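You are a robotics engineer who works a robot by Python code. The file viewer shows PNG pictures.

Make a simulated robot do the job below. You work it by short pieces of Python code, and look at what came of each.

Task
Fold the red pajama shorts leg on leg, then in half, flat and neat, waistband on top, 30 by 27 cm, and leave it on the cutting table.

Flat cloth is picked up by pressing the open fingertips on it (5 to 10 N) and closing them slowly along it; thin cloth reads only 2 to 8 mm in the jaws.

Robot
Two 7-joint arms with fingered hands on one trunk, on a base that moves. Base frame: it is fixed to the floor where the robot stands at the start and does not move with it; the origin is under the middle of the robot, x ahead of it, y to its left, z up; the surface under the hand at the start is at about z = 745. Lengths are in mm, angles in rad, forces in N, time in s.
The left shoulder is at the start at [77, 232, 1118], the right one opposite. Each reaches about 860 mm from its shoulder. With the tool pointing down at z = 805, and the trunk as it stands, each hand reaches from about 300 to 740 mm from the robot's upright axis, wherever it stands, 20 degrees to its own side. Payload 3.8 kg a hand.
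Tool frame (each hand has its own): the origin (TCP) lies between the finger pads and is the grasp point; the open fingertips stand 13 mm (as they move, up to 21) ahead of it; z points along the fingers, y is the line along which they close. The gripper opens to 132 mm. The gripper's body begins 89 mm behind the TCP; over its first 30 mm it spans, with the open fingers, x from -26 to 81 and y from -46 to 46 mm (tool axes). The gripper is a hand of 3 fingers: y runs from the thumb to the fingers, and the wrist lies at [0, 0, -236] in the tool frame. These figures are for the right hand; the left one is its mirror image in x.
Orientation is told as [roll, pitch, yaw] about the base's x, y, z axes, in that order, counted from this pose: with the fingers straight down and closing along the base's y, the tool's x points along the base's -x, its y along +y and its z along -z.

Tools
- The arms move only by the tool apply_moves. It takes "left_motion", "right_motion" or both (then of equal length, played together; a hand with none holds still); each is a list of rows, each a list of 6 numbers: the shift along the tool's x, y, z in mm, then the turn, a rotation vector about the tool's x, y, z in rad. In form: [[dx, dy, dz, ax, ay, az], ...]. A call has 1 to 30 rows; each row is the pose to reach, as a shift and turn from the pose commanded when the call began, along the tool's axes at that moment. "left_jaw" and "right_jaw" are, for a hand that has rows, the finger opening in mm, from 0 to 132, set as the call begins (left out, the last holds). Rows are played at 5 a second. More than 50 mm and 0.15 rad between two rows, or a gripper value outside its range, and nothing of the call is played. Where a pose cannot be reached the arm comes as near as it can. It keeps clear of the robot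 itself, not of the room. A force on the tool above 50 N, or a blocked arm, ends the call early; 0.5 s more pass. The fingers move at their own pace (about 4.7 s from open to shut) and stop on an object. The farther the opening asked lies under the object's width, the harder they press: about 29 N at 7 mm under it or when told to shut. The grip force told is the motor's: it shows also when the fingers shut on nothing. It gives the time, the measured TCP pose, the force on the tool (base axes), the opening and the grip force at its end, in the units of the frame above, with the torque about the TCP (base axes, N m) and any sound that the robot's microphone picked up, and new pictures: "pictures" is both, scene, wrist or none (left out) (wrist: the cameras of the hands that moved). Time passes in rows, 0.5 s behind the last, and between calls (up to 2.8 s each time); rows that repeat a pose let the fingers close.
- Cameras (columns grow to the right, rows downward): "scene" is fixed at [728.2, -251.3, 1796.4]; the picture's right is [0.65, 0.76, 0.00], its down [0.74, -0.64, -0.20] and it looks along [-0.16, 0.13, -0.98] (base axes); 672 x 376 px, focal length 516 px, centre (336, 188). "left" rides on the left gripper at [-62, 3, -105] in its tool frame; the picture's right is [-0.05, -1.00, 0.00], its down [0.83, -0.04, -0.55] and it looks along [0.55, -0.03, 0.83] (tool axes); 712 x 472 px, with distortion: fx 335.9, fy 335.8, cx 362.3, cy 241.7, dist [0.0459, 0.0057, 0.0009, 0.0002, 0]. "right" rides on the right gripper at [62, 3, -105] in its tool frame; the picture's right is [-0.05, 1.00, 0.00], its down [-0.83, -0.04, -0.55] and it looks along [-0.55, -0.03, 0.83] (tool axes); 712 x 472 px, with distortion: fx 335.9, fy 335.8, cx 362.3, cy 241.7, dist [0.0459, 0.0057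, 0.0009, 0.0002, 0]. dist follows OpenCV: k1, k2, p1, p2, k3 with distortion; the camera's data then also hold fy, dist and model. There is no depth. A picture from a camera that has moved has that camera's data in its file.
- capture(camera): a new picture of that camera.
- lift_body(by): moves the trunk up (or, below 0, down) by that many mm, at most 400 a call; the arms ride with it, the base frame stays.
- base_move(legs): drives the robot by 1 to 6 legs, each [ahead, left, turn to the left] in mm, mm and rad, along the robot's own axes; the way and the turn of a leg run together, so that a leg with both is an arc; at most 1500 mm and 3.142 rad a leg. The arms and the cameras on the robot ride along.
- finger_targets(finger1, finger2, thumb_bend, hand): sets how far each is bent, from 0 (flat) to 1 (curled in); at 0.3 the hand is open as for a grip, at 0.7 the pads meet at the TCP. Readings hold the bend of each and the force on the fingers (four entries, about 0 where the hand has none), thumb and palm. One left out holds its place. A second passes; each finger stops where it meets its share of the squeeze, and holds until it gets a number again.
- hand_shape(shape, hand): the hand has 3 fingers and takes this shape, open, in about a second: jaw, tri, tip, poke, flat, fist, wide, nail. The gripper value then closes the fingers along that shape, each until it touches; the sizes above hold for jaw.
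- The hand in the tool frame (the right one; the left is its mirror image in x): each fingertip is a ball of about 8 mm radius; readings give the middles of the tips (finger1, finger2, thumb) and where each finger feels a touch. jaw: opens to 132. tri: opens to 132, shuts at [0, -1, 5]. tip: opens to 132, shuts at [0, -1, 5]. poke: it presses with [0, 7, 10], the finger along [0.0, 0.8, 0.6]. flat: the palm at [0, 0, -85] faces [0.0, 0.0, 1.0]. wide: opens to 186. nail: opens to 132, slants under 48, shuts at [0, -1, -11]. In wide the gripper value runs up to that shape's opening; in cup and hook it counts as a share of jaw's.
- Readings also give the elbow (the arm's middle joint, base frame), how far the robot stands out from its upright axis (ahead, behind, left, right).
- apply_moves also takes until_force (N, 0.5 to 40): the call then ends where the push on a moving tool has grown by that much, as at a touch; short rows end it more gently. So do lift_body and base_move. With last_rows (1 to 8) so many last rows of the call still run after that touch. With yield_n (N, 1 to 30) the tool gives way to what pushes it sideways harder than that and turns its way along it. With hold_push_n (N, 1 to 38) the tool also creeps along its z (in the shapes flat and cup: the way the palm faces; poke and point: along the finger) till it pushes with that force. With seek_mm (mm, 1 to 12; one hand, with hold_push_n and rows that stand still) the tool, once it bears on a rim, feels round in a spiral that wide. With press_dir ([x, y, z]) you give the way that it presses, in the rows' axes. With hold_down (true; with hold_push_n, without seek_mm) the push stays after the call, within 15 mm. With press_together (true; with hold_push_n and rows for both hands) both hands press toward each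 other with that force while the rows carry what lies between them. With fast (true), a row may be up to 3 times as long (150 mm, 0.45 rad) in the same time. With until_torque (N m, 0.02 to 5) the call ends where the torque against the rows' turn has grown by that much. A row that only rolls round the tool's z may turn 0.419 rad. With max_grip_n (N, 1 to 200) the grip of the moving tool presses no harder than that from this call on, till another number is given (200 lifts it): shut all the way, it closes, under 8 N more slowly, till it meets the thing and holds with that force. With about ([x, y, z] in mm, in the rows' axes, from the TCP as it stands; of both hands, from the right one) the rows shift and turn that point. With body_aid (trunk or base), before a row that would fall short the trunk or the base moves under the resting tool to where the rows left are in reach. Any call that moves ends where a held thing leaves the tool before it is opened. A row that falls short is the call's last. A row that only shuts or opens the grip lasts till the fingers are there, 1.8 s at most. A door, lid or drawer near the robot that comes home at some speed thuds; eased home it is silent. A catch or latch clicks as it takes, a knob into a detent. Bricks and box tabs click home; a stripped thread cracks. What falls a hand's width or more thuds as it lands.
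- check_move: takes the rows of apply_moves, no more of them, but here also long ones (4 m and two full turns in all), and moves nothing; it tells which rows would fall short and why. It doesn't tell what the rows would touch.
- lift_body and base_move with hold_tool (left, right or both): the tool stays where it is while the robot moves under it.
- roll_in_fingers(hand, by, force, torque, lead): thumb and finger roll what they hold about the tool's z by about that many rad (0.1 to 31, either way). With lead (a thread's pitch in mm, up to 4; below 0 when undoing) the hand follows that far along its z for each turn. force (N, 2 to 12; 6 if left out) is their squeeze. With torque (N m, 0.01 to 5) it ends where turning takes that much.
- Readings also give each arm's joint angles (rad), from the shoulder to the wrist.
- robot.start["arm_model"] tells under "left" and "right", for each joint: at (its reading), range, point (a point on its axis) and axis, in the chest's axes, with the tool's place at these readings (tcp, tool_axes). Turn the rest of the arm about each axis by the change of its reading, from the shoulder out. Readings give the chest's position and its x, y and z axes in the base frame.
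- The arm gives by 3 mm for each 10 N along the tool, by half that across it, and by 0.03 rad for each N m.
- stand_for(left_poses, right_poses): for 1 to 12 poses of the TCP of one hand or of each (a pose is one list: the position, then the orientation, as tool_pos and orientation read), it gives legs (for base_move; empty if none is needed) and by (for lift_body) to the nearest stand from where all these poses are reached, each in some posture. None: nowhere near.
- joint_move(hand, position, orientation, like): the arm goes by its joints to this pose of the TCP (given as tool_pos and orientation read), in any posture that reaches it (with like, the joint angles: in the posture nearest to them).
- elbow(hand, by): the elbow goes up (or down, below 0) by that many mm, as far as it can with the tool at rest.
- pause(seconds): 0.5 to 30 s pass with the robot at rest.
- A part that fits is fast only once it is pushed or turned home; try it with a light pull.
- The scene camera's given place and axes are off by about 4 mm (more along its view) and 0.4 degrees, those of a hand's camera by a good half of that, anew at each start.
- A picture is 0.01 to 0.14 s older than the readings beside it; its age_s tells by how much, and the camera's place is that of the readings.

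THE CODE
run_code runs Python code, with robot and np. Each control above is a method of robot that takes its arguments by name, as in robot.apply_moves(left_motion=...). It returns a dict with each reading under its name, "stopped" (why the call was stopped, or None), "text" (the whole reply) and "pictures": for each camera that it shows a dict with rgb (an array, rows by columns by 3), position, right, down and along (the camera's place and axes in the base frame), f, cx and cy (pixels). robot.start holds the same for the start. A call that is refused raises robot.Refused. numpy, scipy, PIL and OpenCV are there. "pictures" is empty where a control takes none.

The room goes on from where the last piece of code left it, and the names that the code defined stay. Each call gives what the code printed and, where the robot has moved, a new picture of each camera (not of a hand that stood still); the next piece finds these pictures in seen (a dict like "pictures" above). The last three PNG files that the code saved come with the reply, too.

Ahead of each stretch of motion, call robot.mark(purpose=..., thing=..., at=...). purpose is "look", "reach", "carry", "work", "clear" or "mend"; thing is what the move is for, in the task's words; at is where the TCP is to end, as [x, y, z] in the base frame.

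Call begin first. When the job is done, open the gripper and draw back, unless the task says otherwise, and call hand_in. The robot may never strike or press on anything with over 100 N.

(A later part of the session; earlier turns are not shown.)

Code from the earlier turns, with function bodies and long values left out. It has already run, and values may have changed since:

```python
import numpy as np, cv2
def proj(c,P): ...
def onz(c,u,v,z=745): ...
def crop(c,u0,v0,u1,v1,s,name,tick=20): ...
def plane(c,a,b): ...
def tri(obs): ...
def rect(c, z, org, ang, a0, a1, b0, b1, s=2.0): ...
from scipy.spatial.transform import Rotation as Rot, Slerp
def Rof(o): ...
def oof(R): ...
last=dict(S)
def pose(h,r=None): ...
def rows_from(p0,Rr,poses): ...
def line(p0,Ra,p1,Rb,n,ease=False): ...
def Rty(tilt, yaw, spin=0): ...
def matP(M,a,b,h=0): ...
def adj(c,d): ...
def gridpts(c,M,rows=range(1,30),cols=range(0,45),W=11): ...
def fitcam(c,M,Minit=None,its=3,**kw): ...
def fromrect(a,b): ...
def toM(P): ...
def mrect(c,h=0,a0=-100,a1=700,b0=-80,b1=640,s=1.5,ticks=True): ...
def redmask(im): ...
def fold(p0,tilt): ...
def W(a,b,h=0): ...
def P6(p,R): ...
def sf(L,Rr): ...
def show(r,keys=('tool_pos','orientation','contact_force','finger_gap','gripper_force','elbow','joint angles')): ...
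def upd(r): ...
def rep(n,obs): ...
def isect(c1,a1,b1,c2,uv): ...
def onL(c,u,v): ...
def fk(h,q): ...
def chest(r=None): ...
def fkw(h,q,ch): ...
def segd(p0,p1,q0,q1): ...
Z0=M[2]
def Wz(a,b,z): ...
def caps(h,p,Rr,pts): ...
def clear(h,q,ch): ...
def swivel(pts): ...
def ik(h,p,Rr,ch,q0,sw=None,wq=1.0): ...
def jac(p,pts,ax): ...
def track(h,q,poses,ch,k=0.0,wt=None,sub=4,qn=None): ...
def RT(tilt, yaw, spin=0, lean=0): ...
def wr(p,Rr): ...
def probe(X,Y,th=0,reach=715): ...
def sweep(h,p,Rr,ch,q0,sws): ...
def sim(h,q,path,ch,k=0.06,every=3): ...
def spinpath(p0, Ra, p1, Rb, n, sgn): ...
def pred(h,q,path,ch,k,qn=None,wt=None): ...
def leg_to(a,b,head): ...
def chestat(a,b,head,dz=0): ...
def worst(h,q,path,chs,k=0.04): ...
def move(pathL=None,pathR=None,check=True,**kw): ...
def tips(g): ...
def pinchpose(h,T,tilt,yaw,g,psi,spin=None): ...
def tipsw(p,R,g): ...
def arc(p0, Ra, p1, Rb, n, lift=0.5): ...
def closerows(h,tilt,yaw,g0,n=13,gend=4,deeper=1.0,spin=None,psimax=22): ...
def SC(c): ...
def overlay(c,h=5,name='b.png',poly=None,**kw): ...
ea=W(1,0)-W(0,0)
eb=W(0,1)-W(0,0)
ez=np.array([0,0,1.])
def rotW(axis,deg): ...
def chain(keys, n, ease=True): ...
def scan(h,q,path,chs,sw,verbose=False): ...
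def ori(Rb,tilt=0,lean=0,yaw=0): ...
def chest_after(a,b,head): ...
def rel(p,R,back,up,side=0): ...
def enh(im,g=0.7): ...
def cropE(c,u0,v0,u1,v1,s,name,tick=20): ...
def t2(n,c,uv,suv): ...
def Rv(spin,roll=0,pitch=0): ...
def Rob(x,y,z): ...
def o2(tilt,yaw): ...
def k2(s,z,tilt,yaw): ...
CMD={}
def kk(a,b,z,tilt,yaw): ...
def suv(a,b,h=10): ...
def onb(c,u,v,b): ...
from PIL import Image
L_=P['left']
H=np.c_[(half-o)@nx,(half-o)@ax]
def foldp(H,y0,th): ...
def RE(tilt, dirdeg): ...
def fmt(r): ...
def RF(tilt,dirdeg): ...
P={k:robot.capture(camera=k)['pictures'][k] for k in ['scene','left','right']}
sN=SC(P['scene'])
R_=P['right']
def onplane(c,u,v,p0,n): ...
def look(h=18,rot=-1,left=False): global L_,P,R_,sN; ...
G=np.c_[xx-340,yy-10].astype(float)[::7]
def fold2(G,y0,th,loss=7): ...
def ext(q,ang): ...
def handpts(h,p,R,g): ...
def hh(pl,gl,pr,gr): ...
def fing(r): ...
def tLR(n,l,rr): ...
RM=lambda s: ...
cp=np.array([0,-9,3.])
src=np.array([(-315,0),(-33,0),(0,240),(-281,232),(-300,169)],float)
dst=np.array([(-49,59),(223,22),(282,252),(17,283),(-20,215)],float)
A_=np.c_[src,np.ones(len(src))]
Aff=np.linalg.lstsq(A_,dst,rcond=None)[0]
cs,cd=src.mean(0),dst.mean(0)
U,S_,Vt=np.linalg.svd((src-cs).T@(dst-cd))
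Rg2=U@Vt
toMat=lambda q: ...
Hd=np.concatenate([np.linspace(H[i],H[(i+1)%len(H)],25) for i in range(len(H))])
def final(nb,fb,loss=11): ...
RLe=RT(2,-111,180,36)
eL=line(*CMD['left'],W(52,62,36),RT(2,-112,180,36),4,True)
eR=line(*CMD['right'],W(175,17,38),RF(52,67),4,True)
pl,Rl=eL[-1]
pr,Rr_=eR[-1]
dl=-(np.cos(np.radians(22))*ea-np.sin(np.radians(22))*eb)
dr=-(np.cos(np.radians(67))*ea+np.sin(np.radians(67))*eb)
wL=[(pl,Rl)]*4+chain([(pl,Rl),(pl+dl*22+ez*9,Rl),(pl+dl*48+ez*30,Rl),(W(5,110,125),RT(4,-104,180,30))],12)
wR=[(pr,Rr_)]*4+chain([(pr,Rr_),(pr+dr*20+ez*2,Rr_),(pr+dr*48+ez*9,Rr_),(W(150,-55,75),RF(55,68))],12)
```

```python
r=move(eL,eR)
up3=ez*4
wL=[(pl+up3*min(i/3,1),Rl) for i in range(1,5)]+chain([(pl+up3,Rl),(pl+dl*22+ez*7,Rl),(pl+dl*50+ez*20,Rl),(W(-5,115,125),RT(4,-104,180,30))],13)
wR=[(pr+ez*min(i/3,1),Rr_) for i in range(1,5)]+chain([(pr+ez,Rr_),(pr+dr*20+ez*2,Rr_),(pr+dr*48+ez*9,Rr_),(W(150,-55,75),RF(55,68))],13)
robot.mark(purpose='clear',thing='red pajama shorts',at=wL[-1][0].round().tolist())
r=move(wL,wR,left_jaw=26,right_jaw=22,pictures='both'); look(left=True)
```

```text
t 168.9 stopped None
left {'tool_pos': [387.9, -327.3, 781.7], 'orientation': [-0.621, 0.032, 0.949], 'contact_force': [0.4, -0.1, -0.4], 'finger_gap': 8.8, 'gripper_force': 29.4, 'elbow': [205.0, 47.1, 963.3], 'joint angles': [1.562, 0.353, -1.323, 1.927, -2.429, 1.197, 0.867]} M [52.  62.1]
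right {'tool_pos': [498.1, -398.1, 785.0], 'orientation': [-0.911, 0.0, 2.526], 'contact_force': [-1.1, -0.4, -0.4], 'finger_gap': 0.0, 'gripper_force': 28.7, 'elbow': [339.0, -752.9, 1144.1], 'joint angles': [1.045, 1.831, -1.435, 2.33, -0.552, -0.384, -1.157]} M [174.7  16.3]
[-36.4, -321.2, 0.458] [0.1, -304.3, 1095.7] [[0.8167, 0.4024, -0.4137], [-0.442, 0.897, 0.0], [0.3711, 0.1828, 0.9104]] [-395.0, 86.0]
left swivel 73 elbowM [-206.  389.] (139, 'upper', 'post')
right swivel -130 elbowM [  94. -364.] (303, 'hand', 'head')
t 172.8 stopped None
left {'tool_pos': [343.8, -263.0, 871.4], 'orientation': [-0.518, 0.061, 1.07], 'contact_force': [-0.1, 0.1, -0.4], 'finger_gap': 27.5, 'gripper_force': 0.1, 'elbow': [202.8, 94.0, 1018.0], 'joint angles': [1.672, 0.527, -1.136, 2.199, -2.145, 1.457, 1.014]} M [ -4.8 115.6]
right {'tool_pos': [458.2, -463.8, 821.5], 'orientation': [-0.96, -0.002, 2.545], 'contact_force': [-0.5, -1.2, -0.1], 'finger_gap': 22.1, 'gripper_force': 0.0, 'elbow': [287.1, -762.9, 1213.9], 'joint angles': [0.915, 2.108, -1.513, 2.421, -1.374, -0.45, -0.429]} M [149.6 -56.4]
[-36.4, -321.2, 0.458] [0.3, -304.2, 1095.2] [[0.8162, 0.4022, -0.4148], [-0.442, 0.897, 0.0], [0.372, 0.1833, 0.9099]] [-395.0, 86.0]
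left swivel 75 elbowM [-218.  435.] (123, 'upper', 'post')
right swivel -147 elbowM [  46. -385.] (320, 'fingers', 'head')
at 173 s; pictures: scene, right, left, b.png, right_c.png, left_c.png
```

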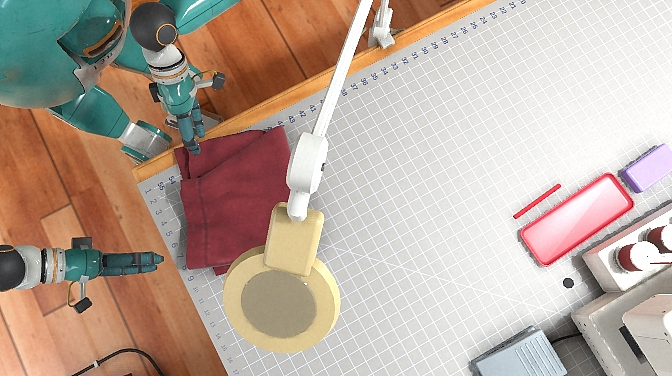

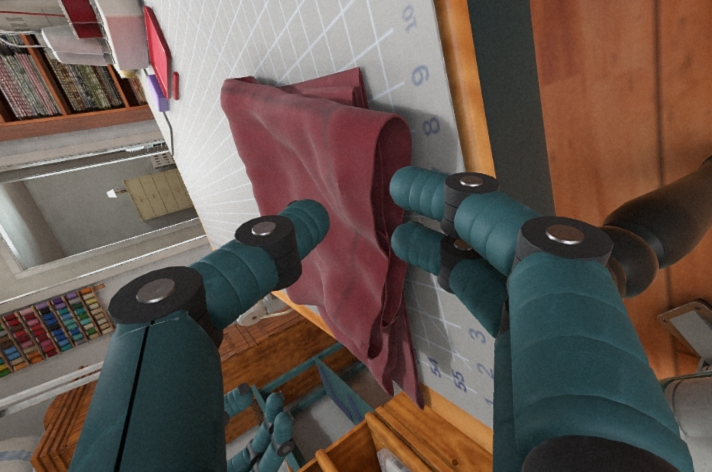

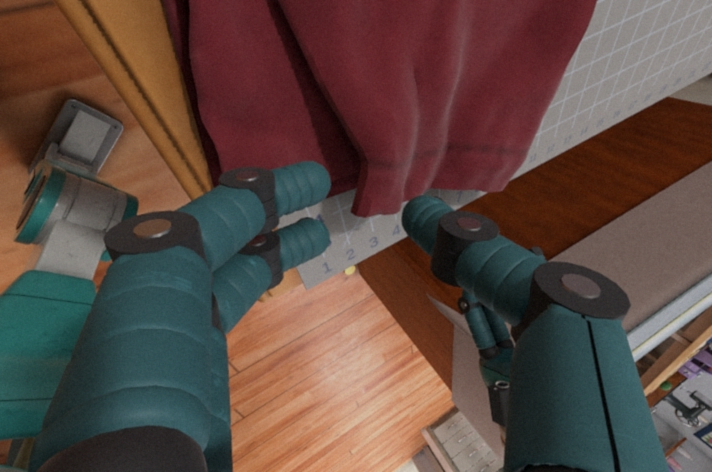

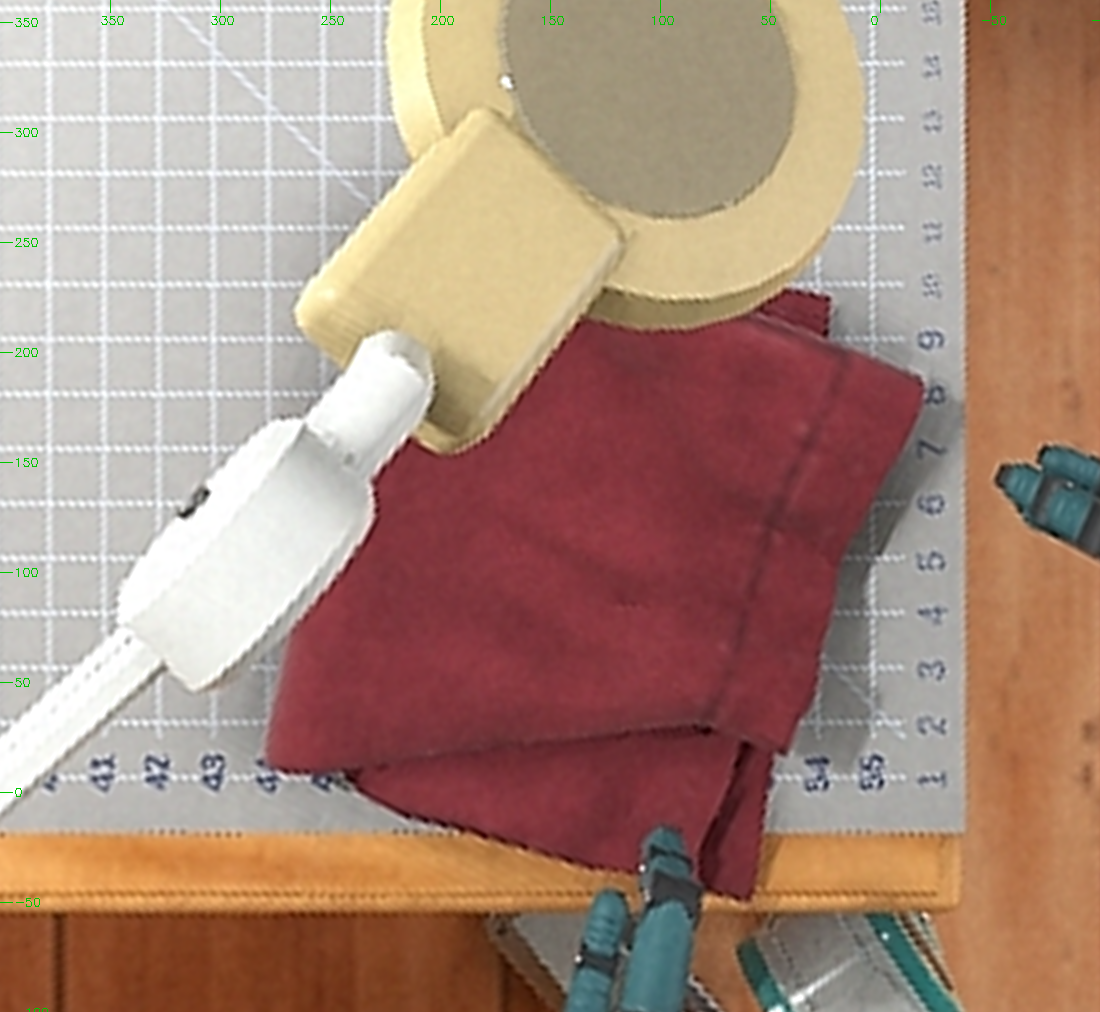

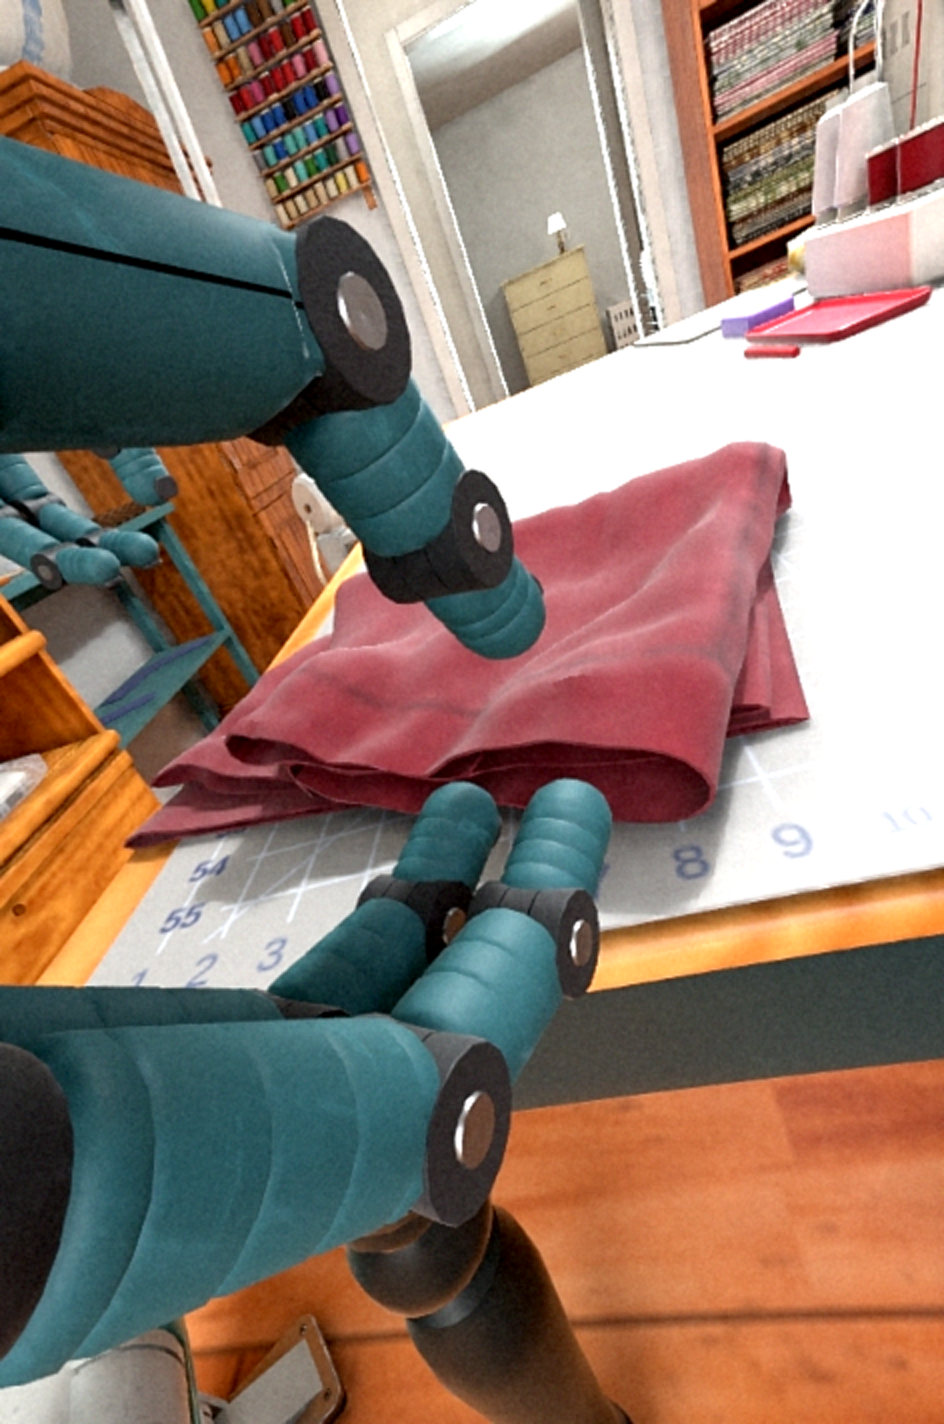

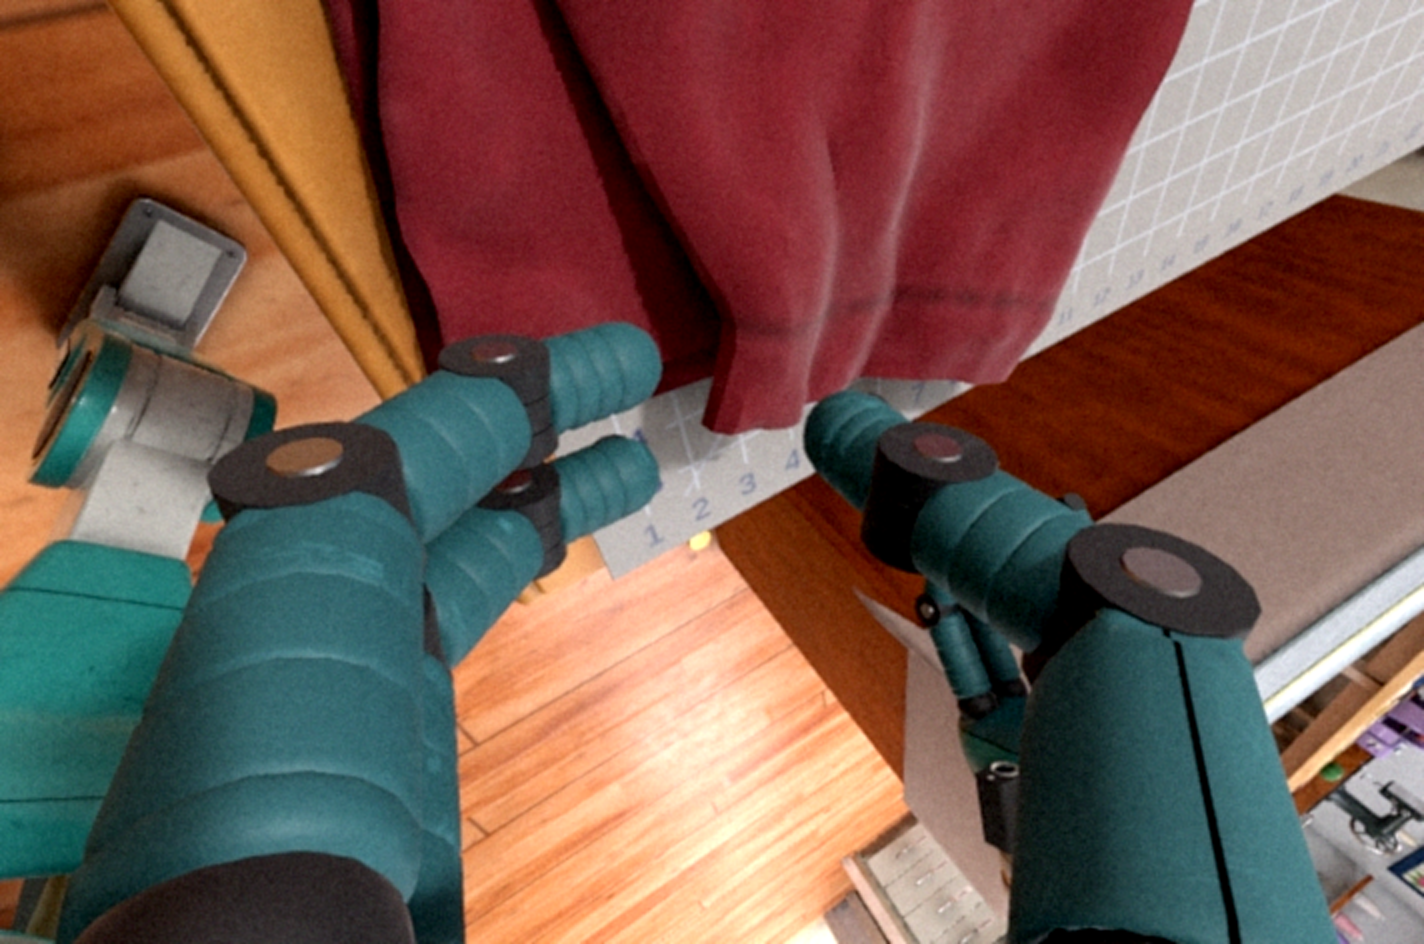

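```python
def sc_uv(a,b,h=18): return tuple(proj(sN,W(a,b,h)[None])[0])
def tS(n,ab,l=None,rr=None):
    obs=[(sN,*sc_uv(*ab))]
    out=[]
    if l: p,e=tri(obs+[(L_,l[0]/2,l[1]/2)]); out.append(('L',toM(p).round().tolist(),round(p[2]-Z0),e.tolist()))
    if rr: p,e=tri(obs+[(R_,rr[1]/2,(944-rr[0])/2)]); out.append(('R',toM(p).round().tolist(),round(p[2]-Z0),e.tolist()))
    print(n,out)
tS('band near corner',(18,42),(712,430),(226,742))
tS('band far corner',(187,-20),(1003,382),(716,785))
tS('hem top outer',(-40,82),None,(153,784)); tS('hem low outer',(-49,59),None,(128,846)); tS('hem inner',(225,22),None,(808,718))
tS('band seam near',(30,76),(735,322),(268,682))
for nm,(x,y) in dict(far_top=(745,443),far_end=(790,500),far_end2=(785,452),near_end=(338,590),mid=(600,494)).items():
    print(nm,[(toM(onz(R_,y/2,(944-x)/2,Z0+h)).round().tolist(),h) for h in(10,20,30,35,40,45)])
im=cv2.resize(enh(R_['rgb'][50:430,200:440],0.8),None,fx=4,fy=4,interpolation=cv2.INTER_CUBIC); Image.fromarray(np.ascontiguousarray(np.rot90(im,-1))).save('z.png')
cropE(P['scene'],160,110,335,290,6,'cs.png',tick=20)
```

```text
band near corner [('L', [26.0, 46.0], 40, [0.7, 0.7]), ('R', [27.0, 46.0], 43, [0.2, 0.2])]
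band far corner [('L', [187.0, -21.0], 26, [2.8, 2.8]), ('R', [188.0, -19.0], 22, [0.1, 0.1])]
hem top outer [('R', [-42.0, 81.0], 17, [1.6, 1.6])]
hem low outer [('R', [-54.0, 57.0], 3, [0.9, 0.9])]
hem inner [('R', [222.0, 20.0], 7, [1.6, 1.6])]
band seam near [('L', [40.0, 82.0], 43, [2.9, 2.9]), ('R', [38.0, 79.0], 48, [2.1, 2.1])]
far_top [([288.0, 351.0], 10), ([279.0, 310.0], 20), ([270.0, 268.0], 30), ([265.0, 247.0], 35), ([260.0, 226.0], 40), ([256.0, 205.0], 45)]
far_end [([273.0, 207.0], 10), ([265.0, 177.0], 20), ([257.0, 146.0], 30), ([253.0, 131.0], 35), ([249.0, 116.0], 40), ([245.0, 101.0], 45)]
far_end2 [([297.0, 295.0], 10), ([287.0, 258.0], 20), ([277.0, 221.0], 30), ([272.0, 202.0], 35), ([267.0, 183.0], 40), ([262.0, 165.0], 45)]
near_end [([-25.0, 348.0], 10), ([-9.0, 306.0], 20), ([8.0, 265.0], 30), ([16.0, 244.0], 35), ([24.0, 223.0], 40), ([32.0, 202.0], 45)]
mid [([189.0, 357.0], 10), ([188.0, 314.0], 20), ([187.0, 272.0], 30), ([186.0, 251.0], 35), ([186.0, 230.0], 40), ([185.0, 208.0], 45)]
at 173 s; pictures: z.png, cs.png
```

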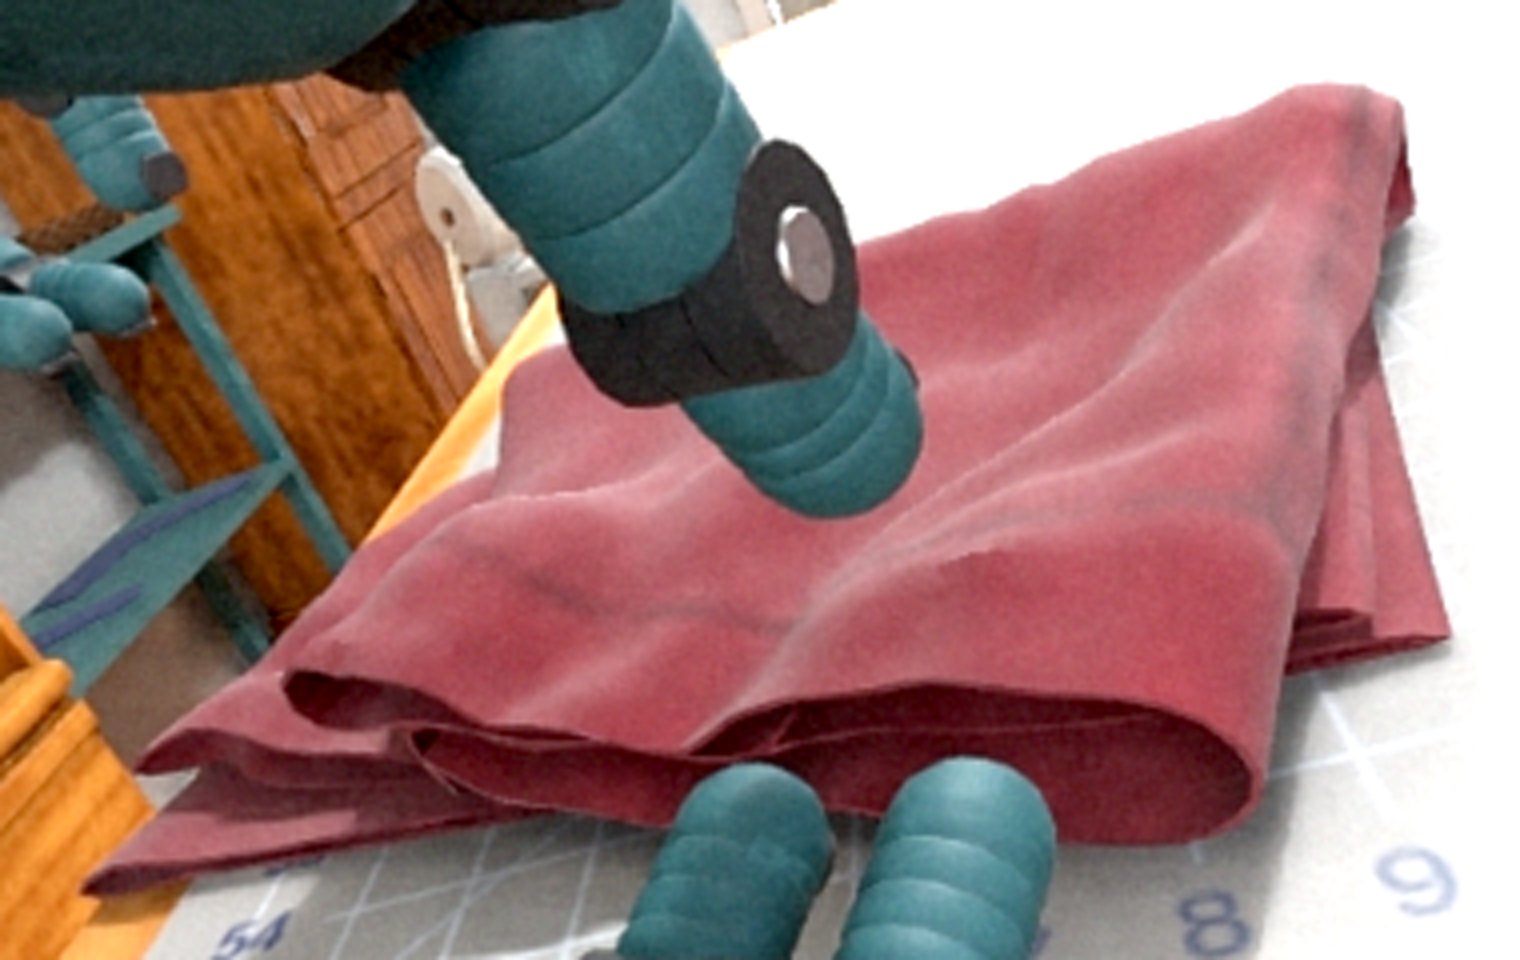

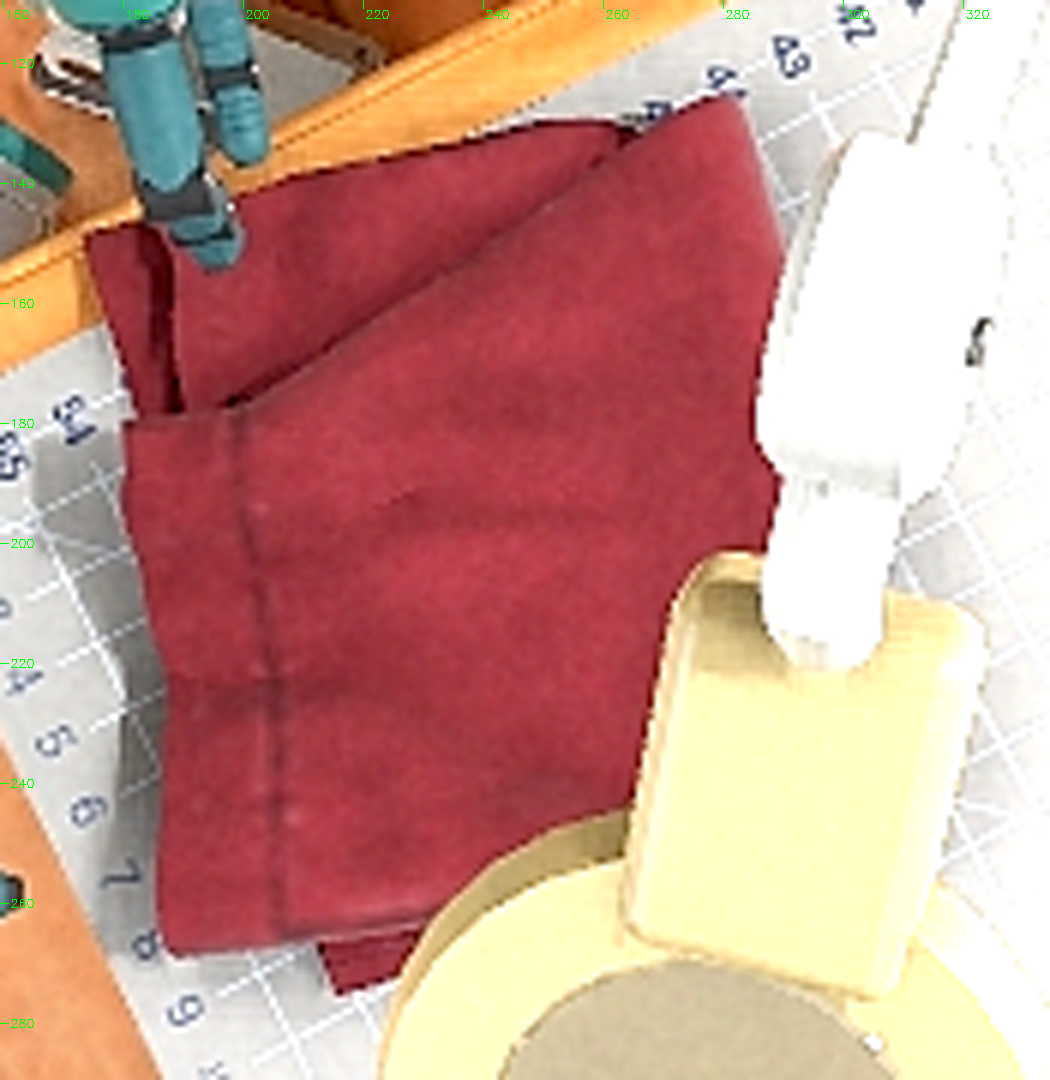

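```python
ims=[robot.capture(camera='right')['pictures']['right']['rgb'].astype(float) for i in range(6)]
av=np.mean(ims,0).astype(np.uint8)
im=cv2.resize(enh(av[260:380,340:420],0.65),None,fx=12,fy=12,interpolation=cv2.INTER_CUBIC); Image.fromarray(np.ascontiguousarray(np.rot90(im,-1))).save('z.png')
ims=[robot.capture(camera='left')['pictures']['left']['rgb'].astype(float) for i in range(6)]
av=np.mean(ims,0).astype(np.uint8)
Image.fromarray(cv2.resize(enh(av[0:240,240:460],0.5),None,fx=5,fy=5,interpolation=cv2.INTER_CUBIC)).save('z2.png')
```

```text
at 173 s; pictures: z.png, z2.png
```

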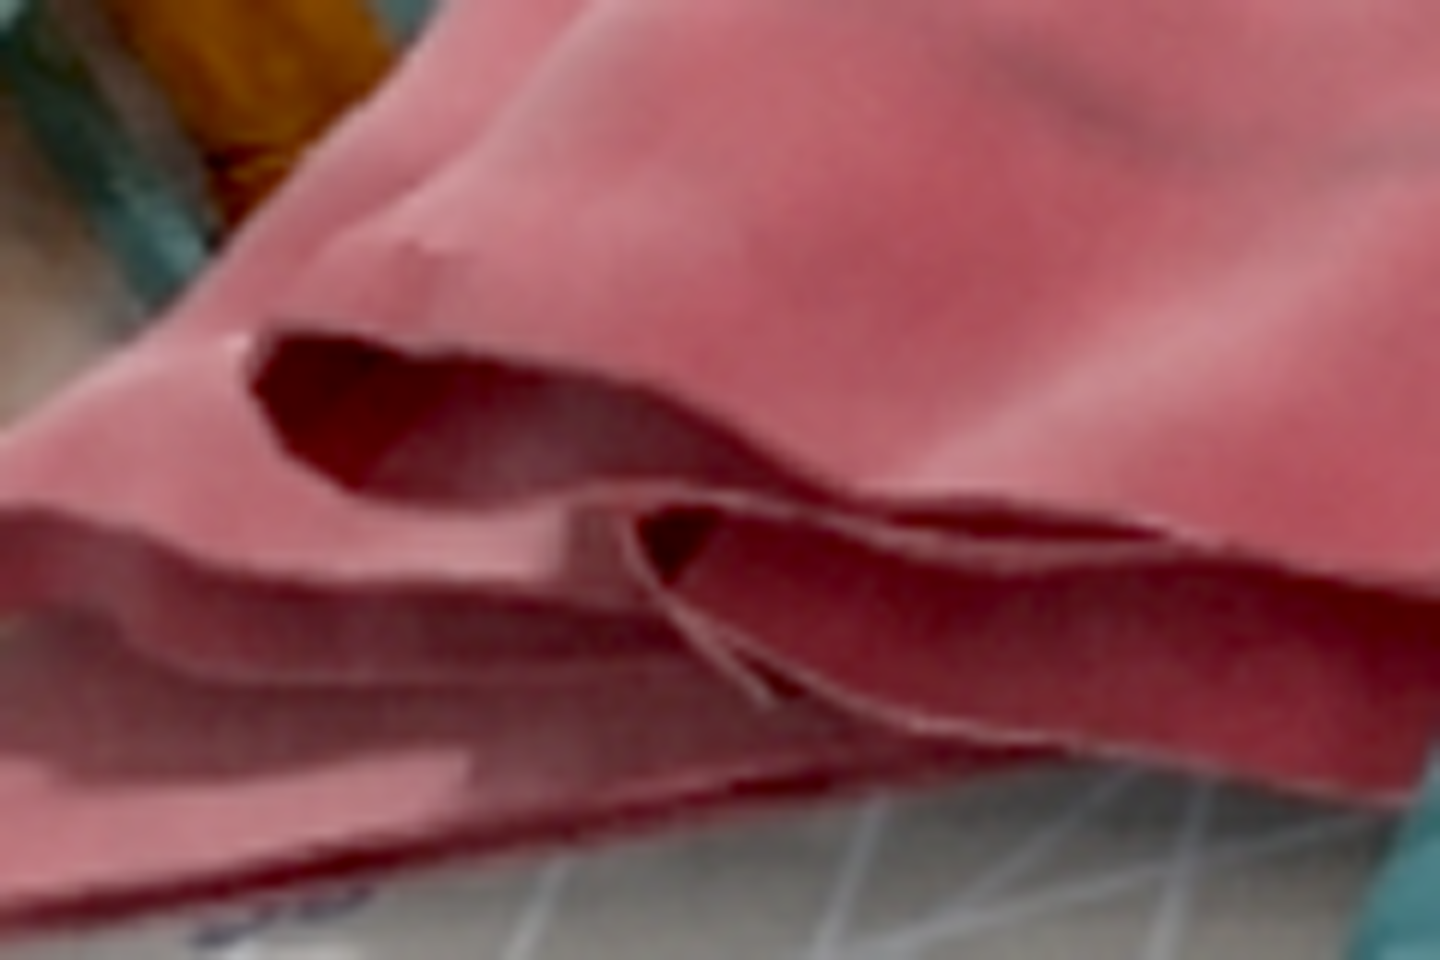

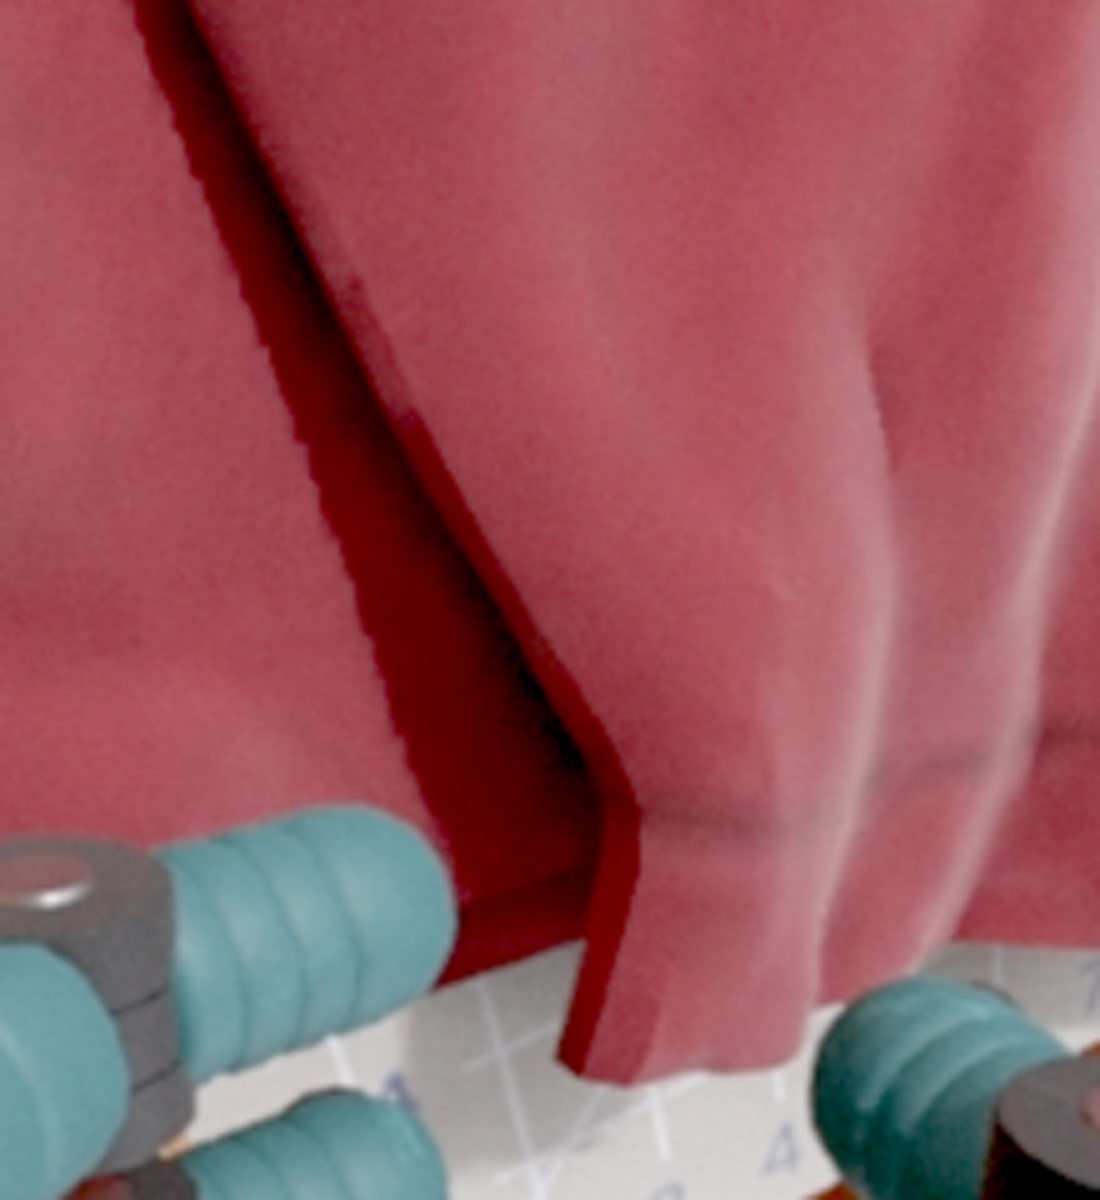

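```python
nb=np.sin(np.radians(18.6))*ea+np.cos(np.radians(18.6))*eb
for nm,(x,y) in dict(toploop=(250,385),toptop=(300,330),topbot=(400,505),bend=(625,520),tip=(770,705),L4a=(910,722),L4b=(1150,760),L4c=(1400,802),L3a=(780,505),L3b=(1000,572),L3c=(1300,575),L1b=(1000,500),hemtop=(600,600),hemlow=(800,790)).items():
    u,v=340+y/12-0.5,380-x/12-0.5
    print(nm,[(toM(p).round().tolist(),round(p[2]-Z0)) for p in [onplane(R_,u,v,W(27,46+db,0),nb) for db in(-5,0,5,12)]])
for nm,(x,y) in dict(hemtop=(600,600),hemtop2=(600,660),hemlow=(800,795),hemlow2=(1050,755)).items():
    u,v=340+y/12-0.5,380-x/12-0.5
    print(nm,[(toM(onz(R_,u,v,Z0+h)).round().tolist(),h) for h in(2,6,10,14,18)])
print('grid',[toM(onz(R_,y/2,(944-x)/2,Z0)).round(1).tolist() for x,y in[(752,780),(762,808)]])
overlay(R_,h=0,a1=260,b1=160,a0=-80,b0=-60,s=3.5,name='br.png')
```

```text
toploop [([31.0, 40.0], 45), ([27.0, 46.0], 42), ([22.0, 53.0], 39), ([15.0, 62.0], 35)]
toptop [([38.0, 37.0], 48), ([33.0, 44.0], 46), ([29.0, 50.0], 43), ([23.0, 59.0], 39)]
topbot [([37.0, 38.0], 35), ([33.0, 44.0], 32), ([28.0, 51.0], 29), ([22.0, 60.0], 24)]
bend [([54.0, 32.0], 33), ([50.0, 38.0], 30), ([46.0, 45.0], 26), ([40.0, 54.0], 22)]
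tip [([56.0, 31.0], 18), ([52.0, 37.0], 15), ([48.0, 44.0], 11), ([43.0, 53.0], 6)]
L4a [([66.0, 28.0], 17), ([62.0, 34.0], 13), ([59.0, 40.0], 9), ([54.0, 49.0], 4)]
L4b [([81.0, 23.0], 13), ([78.0, 29.0], 9), ([75.0, 35.0], 5), ([71.0, 43.0], 0)]
L4c [([96.0, 18.0], 10), ([94.0, 24.0], 6), ([91.0, 29.0], 1), ([88.0, 38.0], -4)]
L3a [([65.0, 28.0], 33), ([62.0, 34.0], 30), ([58.0, 41.0], 26), ([53.0, 49.0], 22)]
L3b [([78.0, 24.0], 27), ([75.0, 30.0], 24), ([72.0, 36.0], 20), ([67.0, 45.0], 16)]
L3c [([97.0, 17.0], 26), ([95.0, 23.0], 22), ([92.0, 29.0], 19), ([89.0, 37.0], 14)]
L1b [([81.0, 23.0], 32), ([77.0, 29.0], 29), ([74.0, 35.0], 26), ([70.0, 44.0], 21)]
hemtop [([48.0, 34.0], 27), ([44.0, 40.0], 24), ([40.0, 47.0], 20), ([34.0, 56.0], 15)]
hemlow [([55.0, 32.0], 12), ([51.0, 38.0], 8), ([47.0, 44.0], 4), ([41.0, 53.0], -2)]
hemtop [([18.0, 80.0], 2), ([23.0, 73.0], 6), ([28.0, 65.0], 10), ([32.0, 58.0], 14), ([37.0, 51.0], 18)]
hemtop2 [([21.0, 71.0], 2), ([26.0, 64.0], 6), ([31.0, 57.0], 10), ([35.0, 50.0], 14), ([40.0, 43.0], 18)]
hemlow [([45.0, 46.0], 2), ([49.0, 40.0], 6), ([53.0, 34.0], 10), ([57.0, 27.0], 14), ([61.0, 21.0], 18)]
hemlow2 [([65.0, 43.0], 2), ([68.0, 37.0], 6), ([71.0, 31.0], 10), ([75.0, 25.0], 14), ([78.0, 18.0], 18)]
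grid [[200.0, 6.8], [199.1, -6.0]]
at 173 s; pictures: br.png
```

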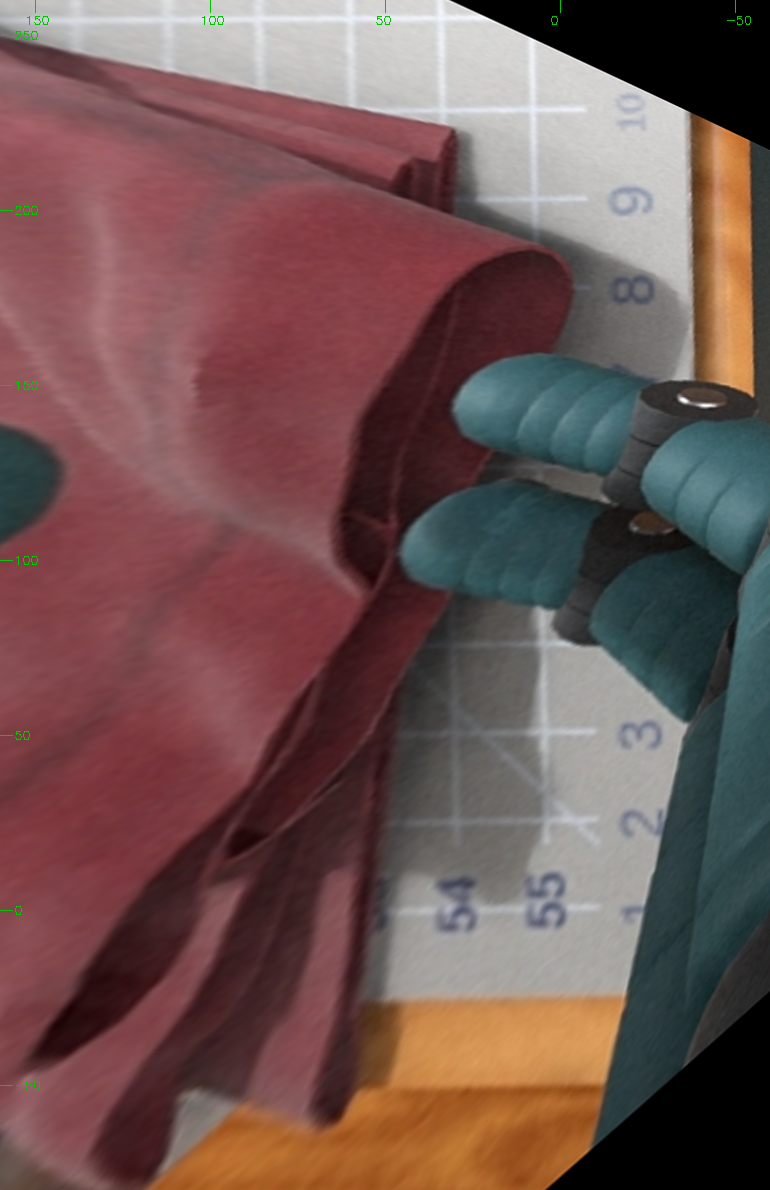

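```python
hd2=77; d2=np.cos(np.radians(hd2))*ea+np.sin(np.radians(hd2))*eb
best=None
for sg in(1,-1):
    Rk=RF(50,hd2)@Rot.from_euler('z',sg*10,degrees=True).as_matrix()
    dz=(Rk@np.array([24.,0,0]))[2]; print(sg,dz)
    if dz<0: Rk_=Rk
midv=np.array([0,24.,5]); e0=W(78,31.3,0)
at=lambda s,h:(e0+d2*s+ez*h-Rk_@midv,Rk_)
iR=chain([CMD['right'],(W(112,-32,56),RF(53,73)),at(-24,17),at(-6,15.5),at(14,19)],16)
for p,R in iR[1::2]: print([ (toM(x).round().tolist(),round(x[2]-Z0)) for x in [p+R@np.array(v) for v in([12,24,5],[-12,24,5],[0,60,-44],[0,-24.5,4])]])
print(scan('right',last['right_joint angles'],iR[1::2],[chest()]*8,-140,True))
print(robot.check_move(right_motion=rows_from(*CMD['right'],iR))['text'])
print(min(hh(CMD['left'],27,b,32)[0] for b in iR))
```

```text
1 -3.192533317427736
-1 3.192533317427736
[([146.0, -64.0], 47), ([124.0, -55.0], 47), ([113.0, -116.0], 46), ([145.0, -34.0], 87)]
[([132.0, -55.0], 40), ([109.0, -48.0], 40), ([101.0, -109.0], 40), ([130.0, -25.0], 80)]
[([118.0, -43.0], 33), ([95.0, -36.0], 33), ([89.0, -98.0], 34), ([115.0, -13.0], 72)]
[([102.0, -27.0], 25), ([79.0, -19.0], 26), ([72.0, -81.0], 27), ([102.0, 4.0], 64)]
[([89.0, -8.0], 18), ([66.0, -0.0], 20), ([58.0, -62.0], 23), ([91.0, 23.0], 57)]
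[([84.0, 11.0], 15), ([62.0, 19.0], 18), ([54.0, -43.0], 20), ([88.0, 42.0], 53)]
[([89.0, 28.0], 14), ([67.0, 36.0], 18), ([59.0, -25.0], 20), ([93.0, 60.0], 53)]
[([92.0, 41.0], 17), ([70.0, 49.0], 21), ([61.0, -12.0], 23), ([96.0, 72.0], 56)]
    [138. -50.] 816 el [  32. -406.] 1192 wr [  70. -230.] 953 (327, 'fingers', 'head') [ 1.53  2.11 -2.1   2.43 -1.33 -0.33 -0.59]
    [124. -42.] 809 el [  38. -404.] 1185 wr [  62. -222.] 948 (336, 'fingers', 'head') [ 1.6   2.08 -2.19  2.45 -1.25 -0.33 -0.71]
    [110. -30.] 801 el [  51. -396.] 1178 wr [  55. -210.] 944 (343, 'fingers', 'head') [ 1.64  2.03 -2.23  2.47 -1.12 -0.34 -0.85]
    [ 95. -13.] 793 el [  67. -385.] 1168 wr [  46. -192.] 940 (348, 'hand', 'head') [ 1.93  1.97 -2.53  2.48 -0.93 -0.38 -0.99]
    [83.  6.] 787 el [  94. -357.] 1164 wr [  44. -173.] 934 (349, 'hand', 'head') [ 1.93  1.85 -2.54  2.48 -0.87 -0.46 -0.95]
    [80. 25.] 784 el [ 114. -331.] 1162 wr [  44. -152.] 933 (344, 'hand', 'head') [ 1.96  1.75 -2.54  2.48 -0.78 -0.52 -0.94]
    [85. 42.] 784 el [ 127. -309.] 1163 wr [  44. -134.] 936 (330, 'fore', 'head') [ 1.99  1.67 -2.54  2.48 -0.69 -0.57 -0.96]
    [88. 55.] 787 el [ 134. -295.] 1166 wr [  47. -121.] 939 (318, 'fore', 'head') [ 2.03  1.62 -2.54  2.48 -0.64 -0.59 -0.96]
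(array([ 2.02862476,  1.62487567, -2.5356268 ,  2.47691404, -0.64105178,
       -0.58803394, -0.95907083]), (318, 'fore', 'head'), np.float64(4.3), 1000000000)
every row is in reach
right fingertips at the last pose, as now bent (base frame): [[425.0, -355.0, 768.0], [404.0, -343.0, 770.0], [431.0, -330.0, 799.0]]
81
at 173 s; pictures: scene
```

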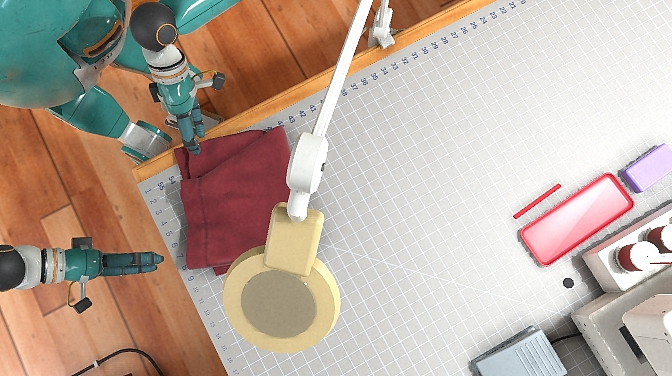

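```python
look(left=True)
import inspect
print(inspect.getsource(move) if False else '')
print([ (h, pose(h)) for h in ('left','right')])
```

```text
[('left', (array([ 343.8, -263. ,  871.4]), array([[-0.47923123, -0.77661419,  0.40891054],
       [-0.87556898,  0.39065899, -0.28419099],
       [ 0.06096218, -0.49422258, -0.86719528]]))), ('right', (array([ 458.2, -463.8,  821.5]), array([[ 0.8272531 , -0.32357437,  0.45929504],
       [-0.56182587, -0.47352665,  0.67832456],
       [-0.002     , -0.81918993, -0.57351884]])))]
at 173 s; pictures: b.png, right_c.png, left_c.png
```

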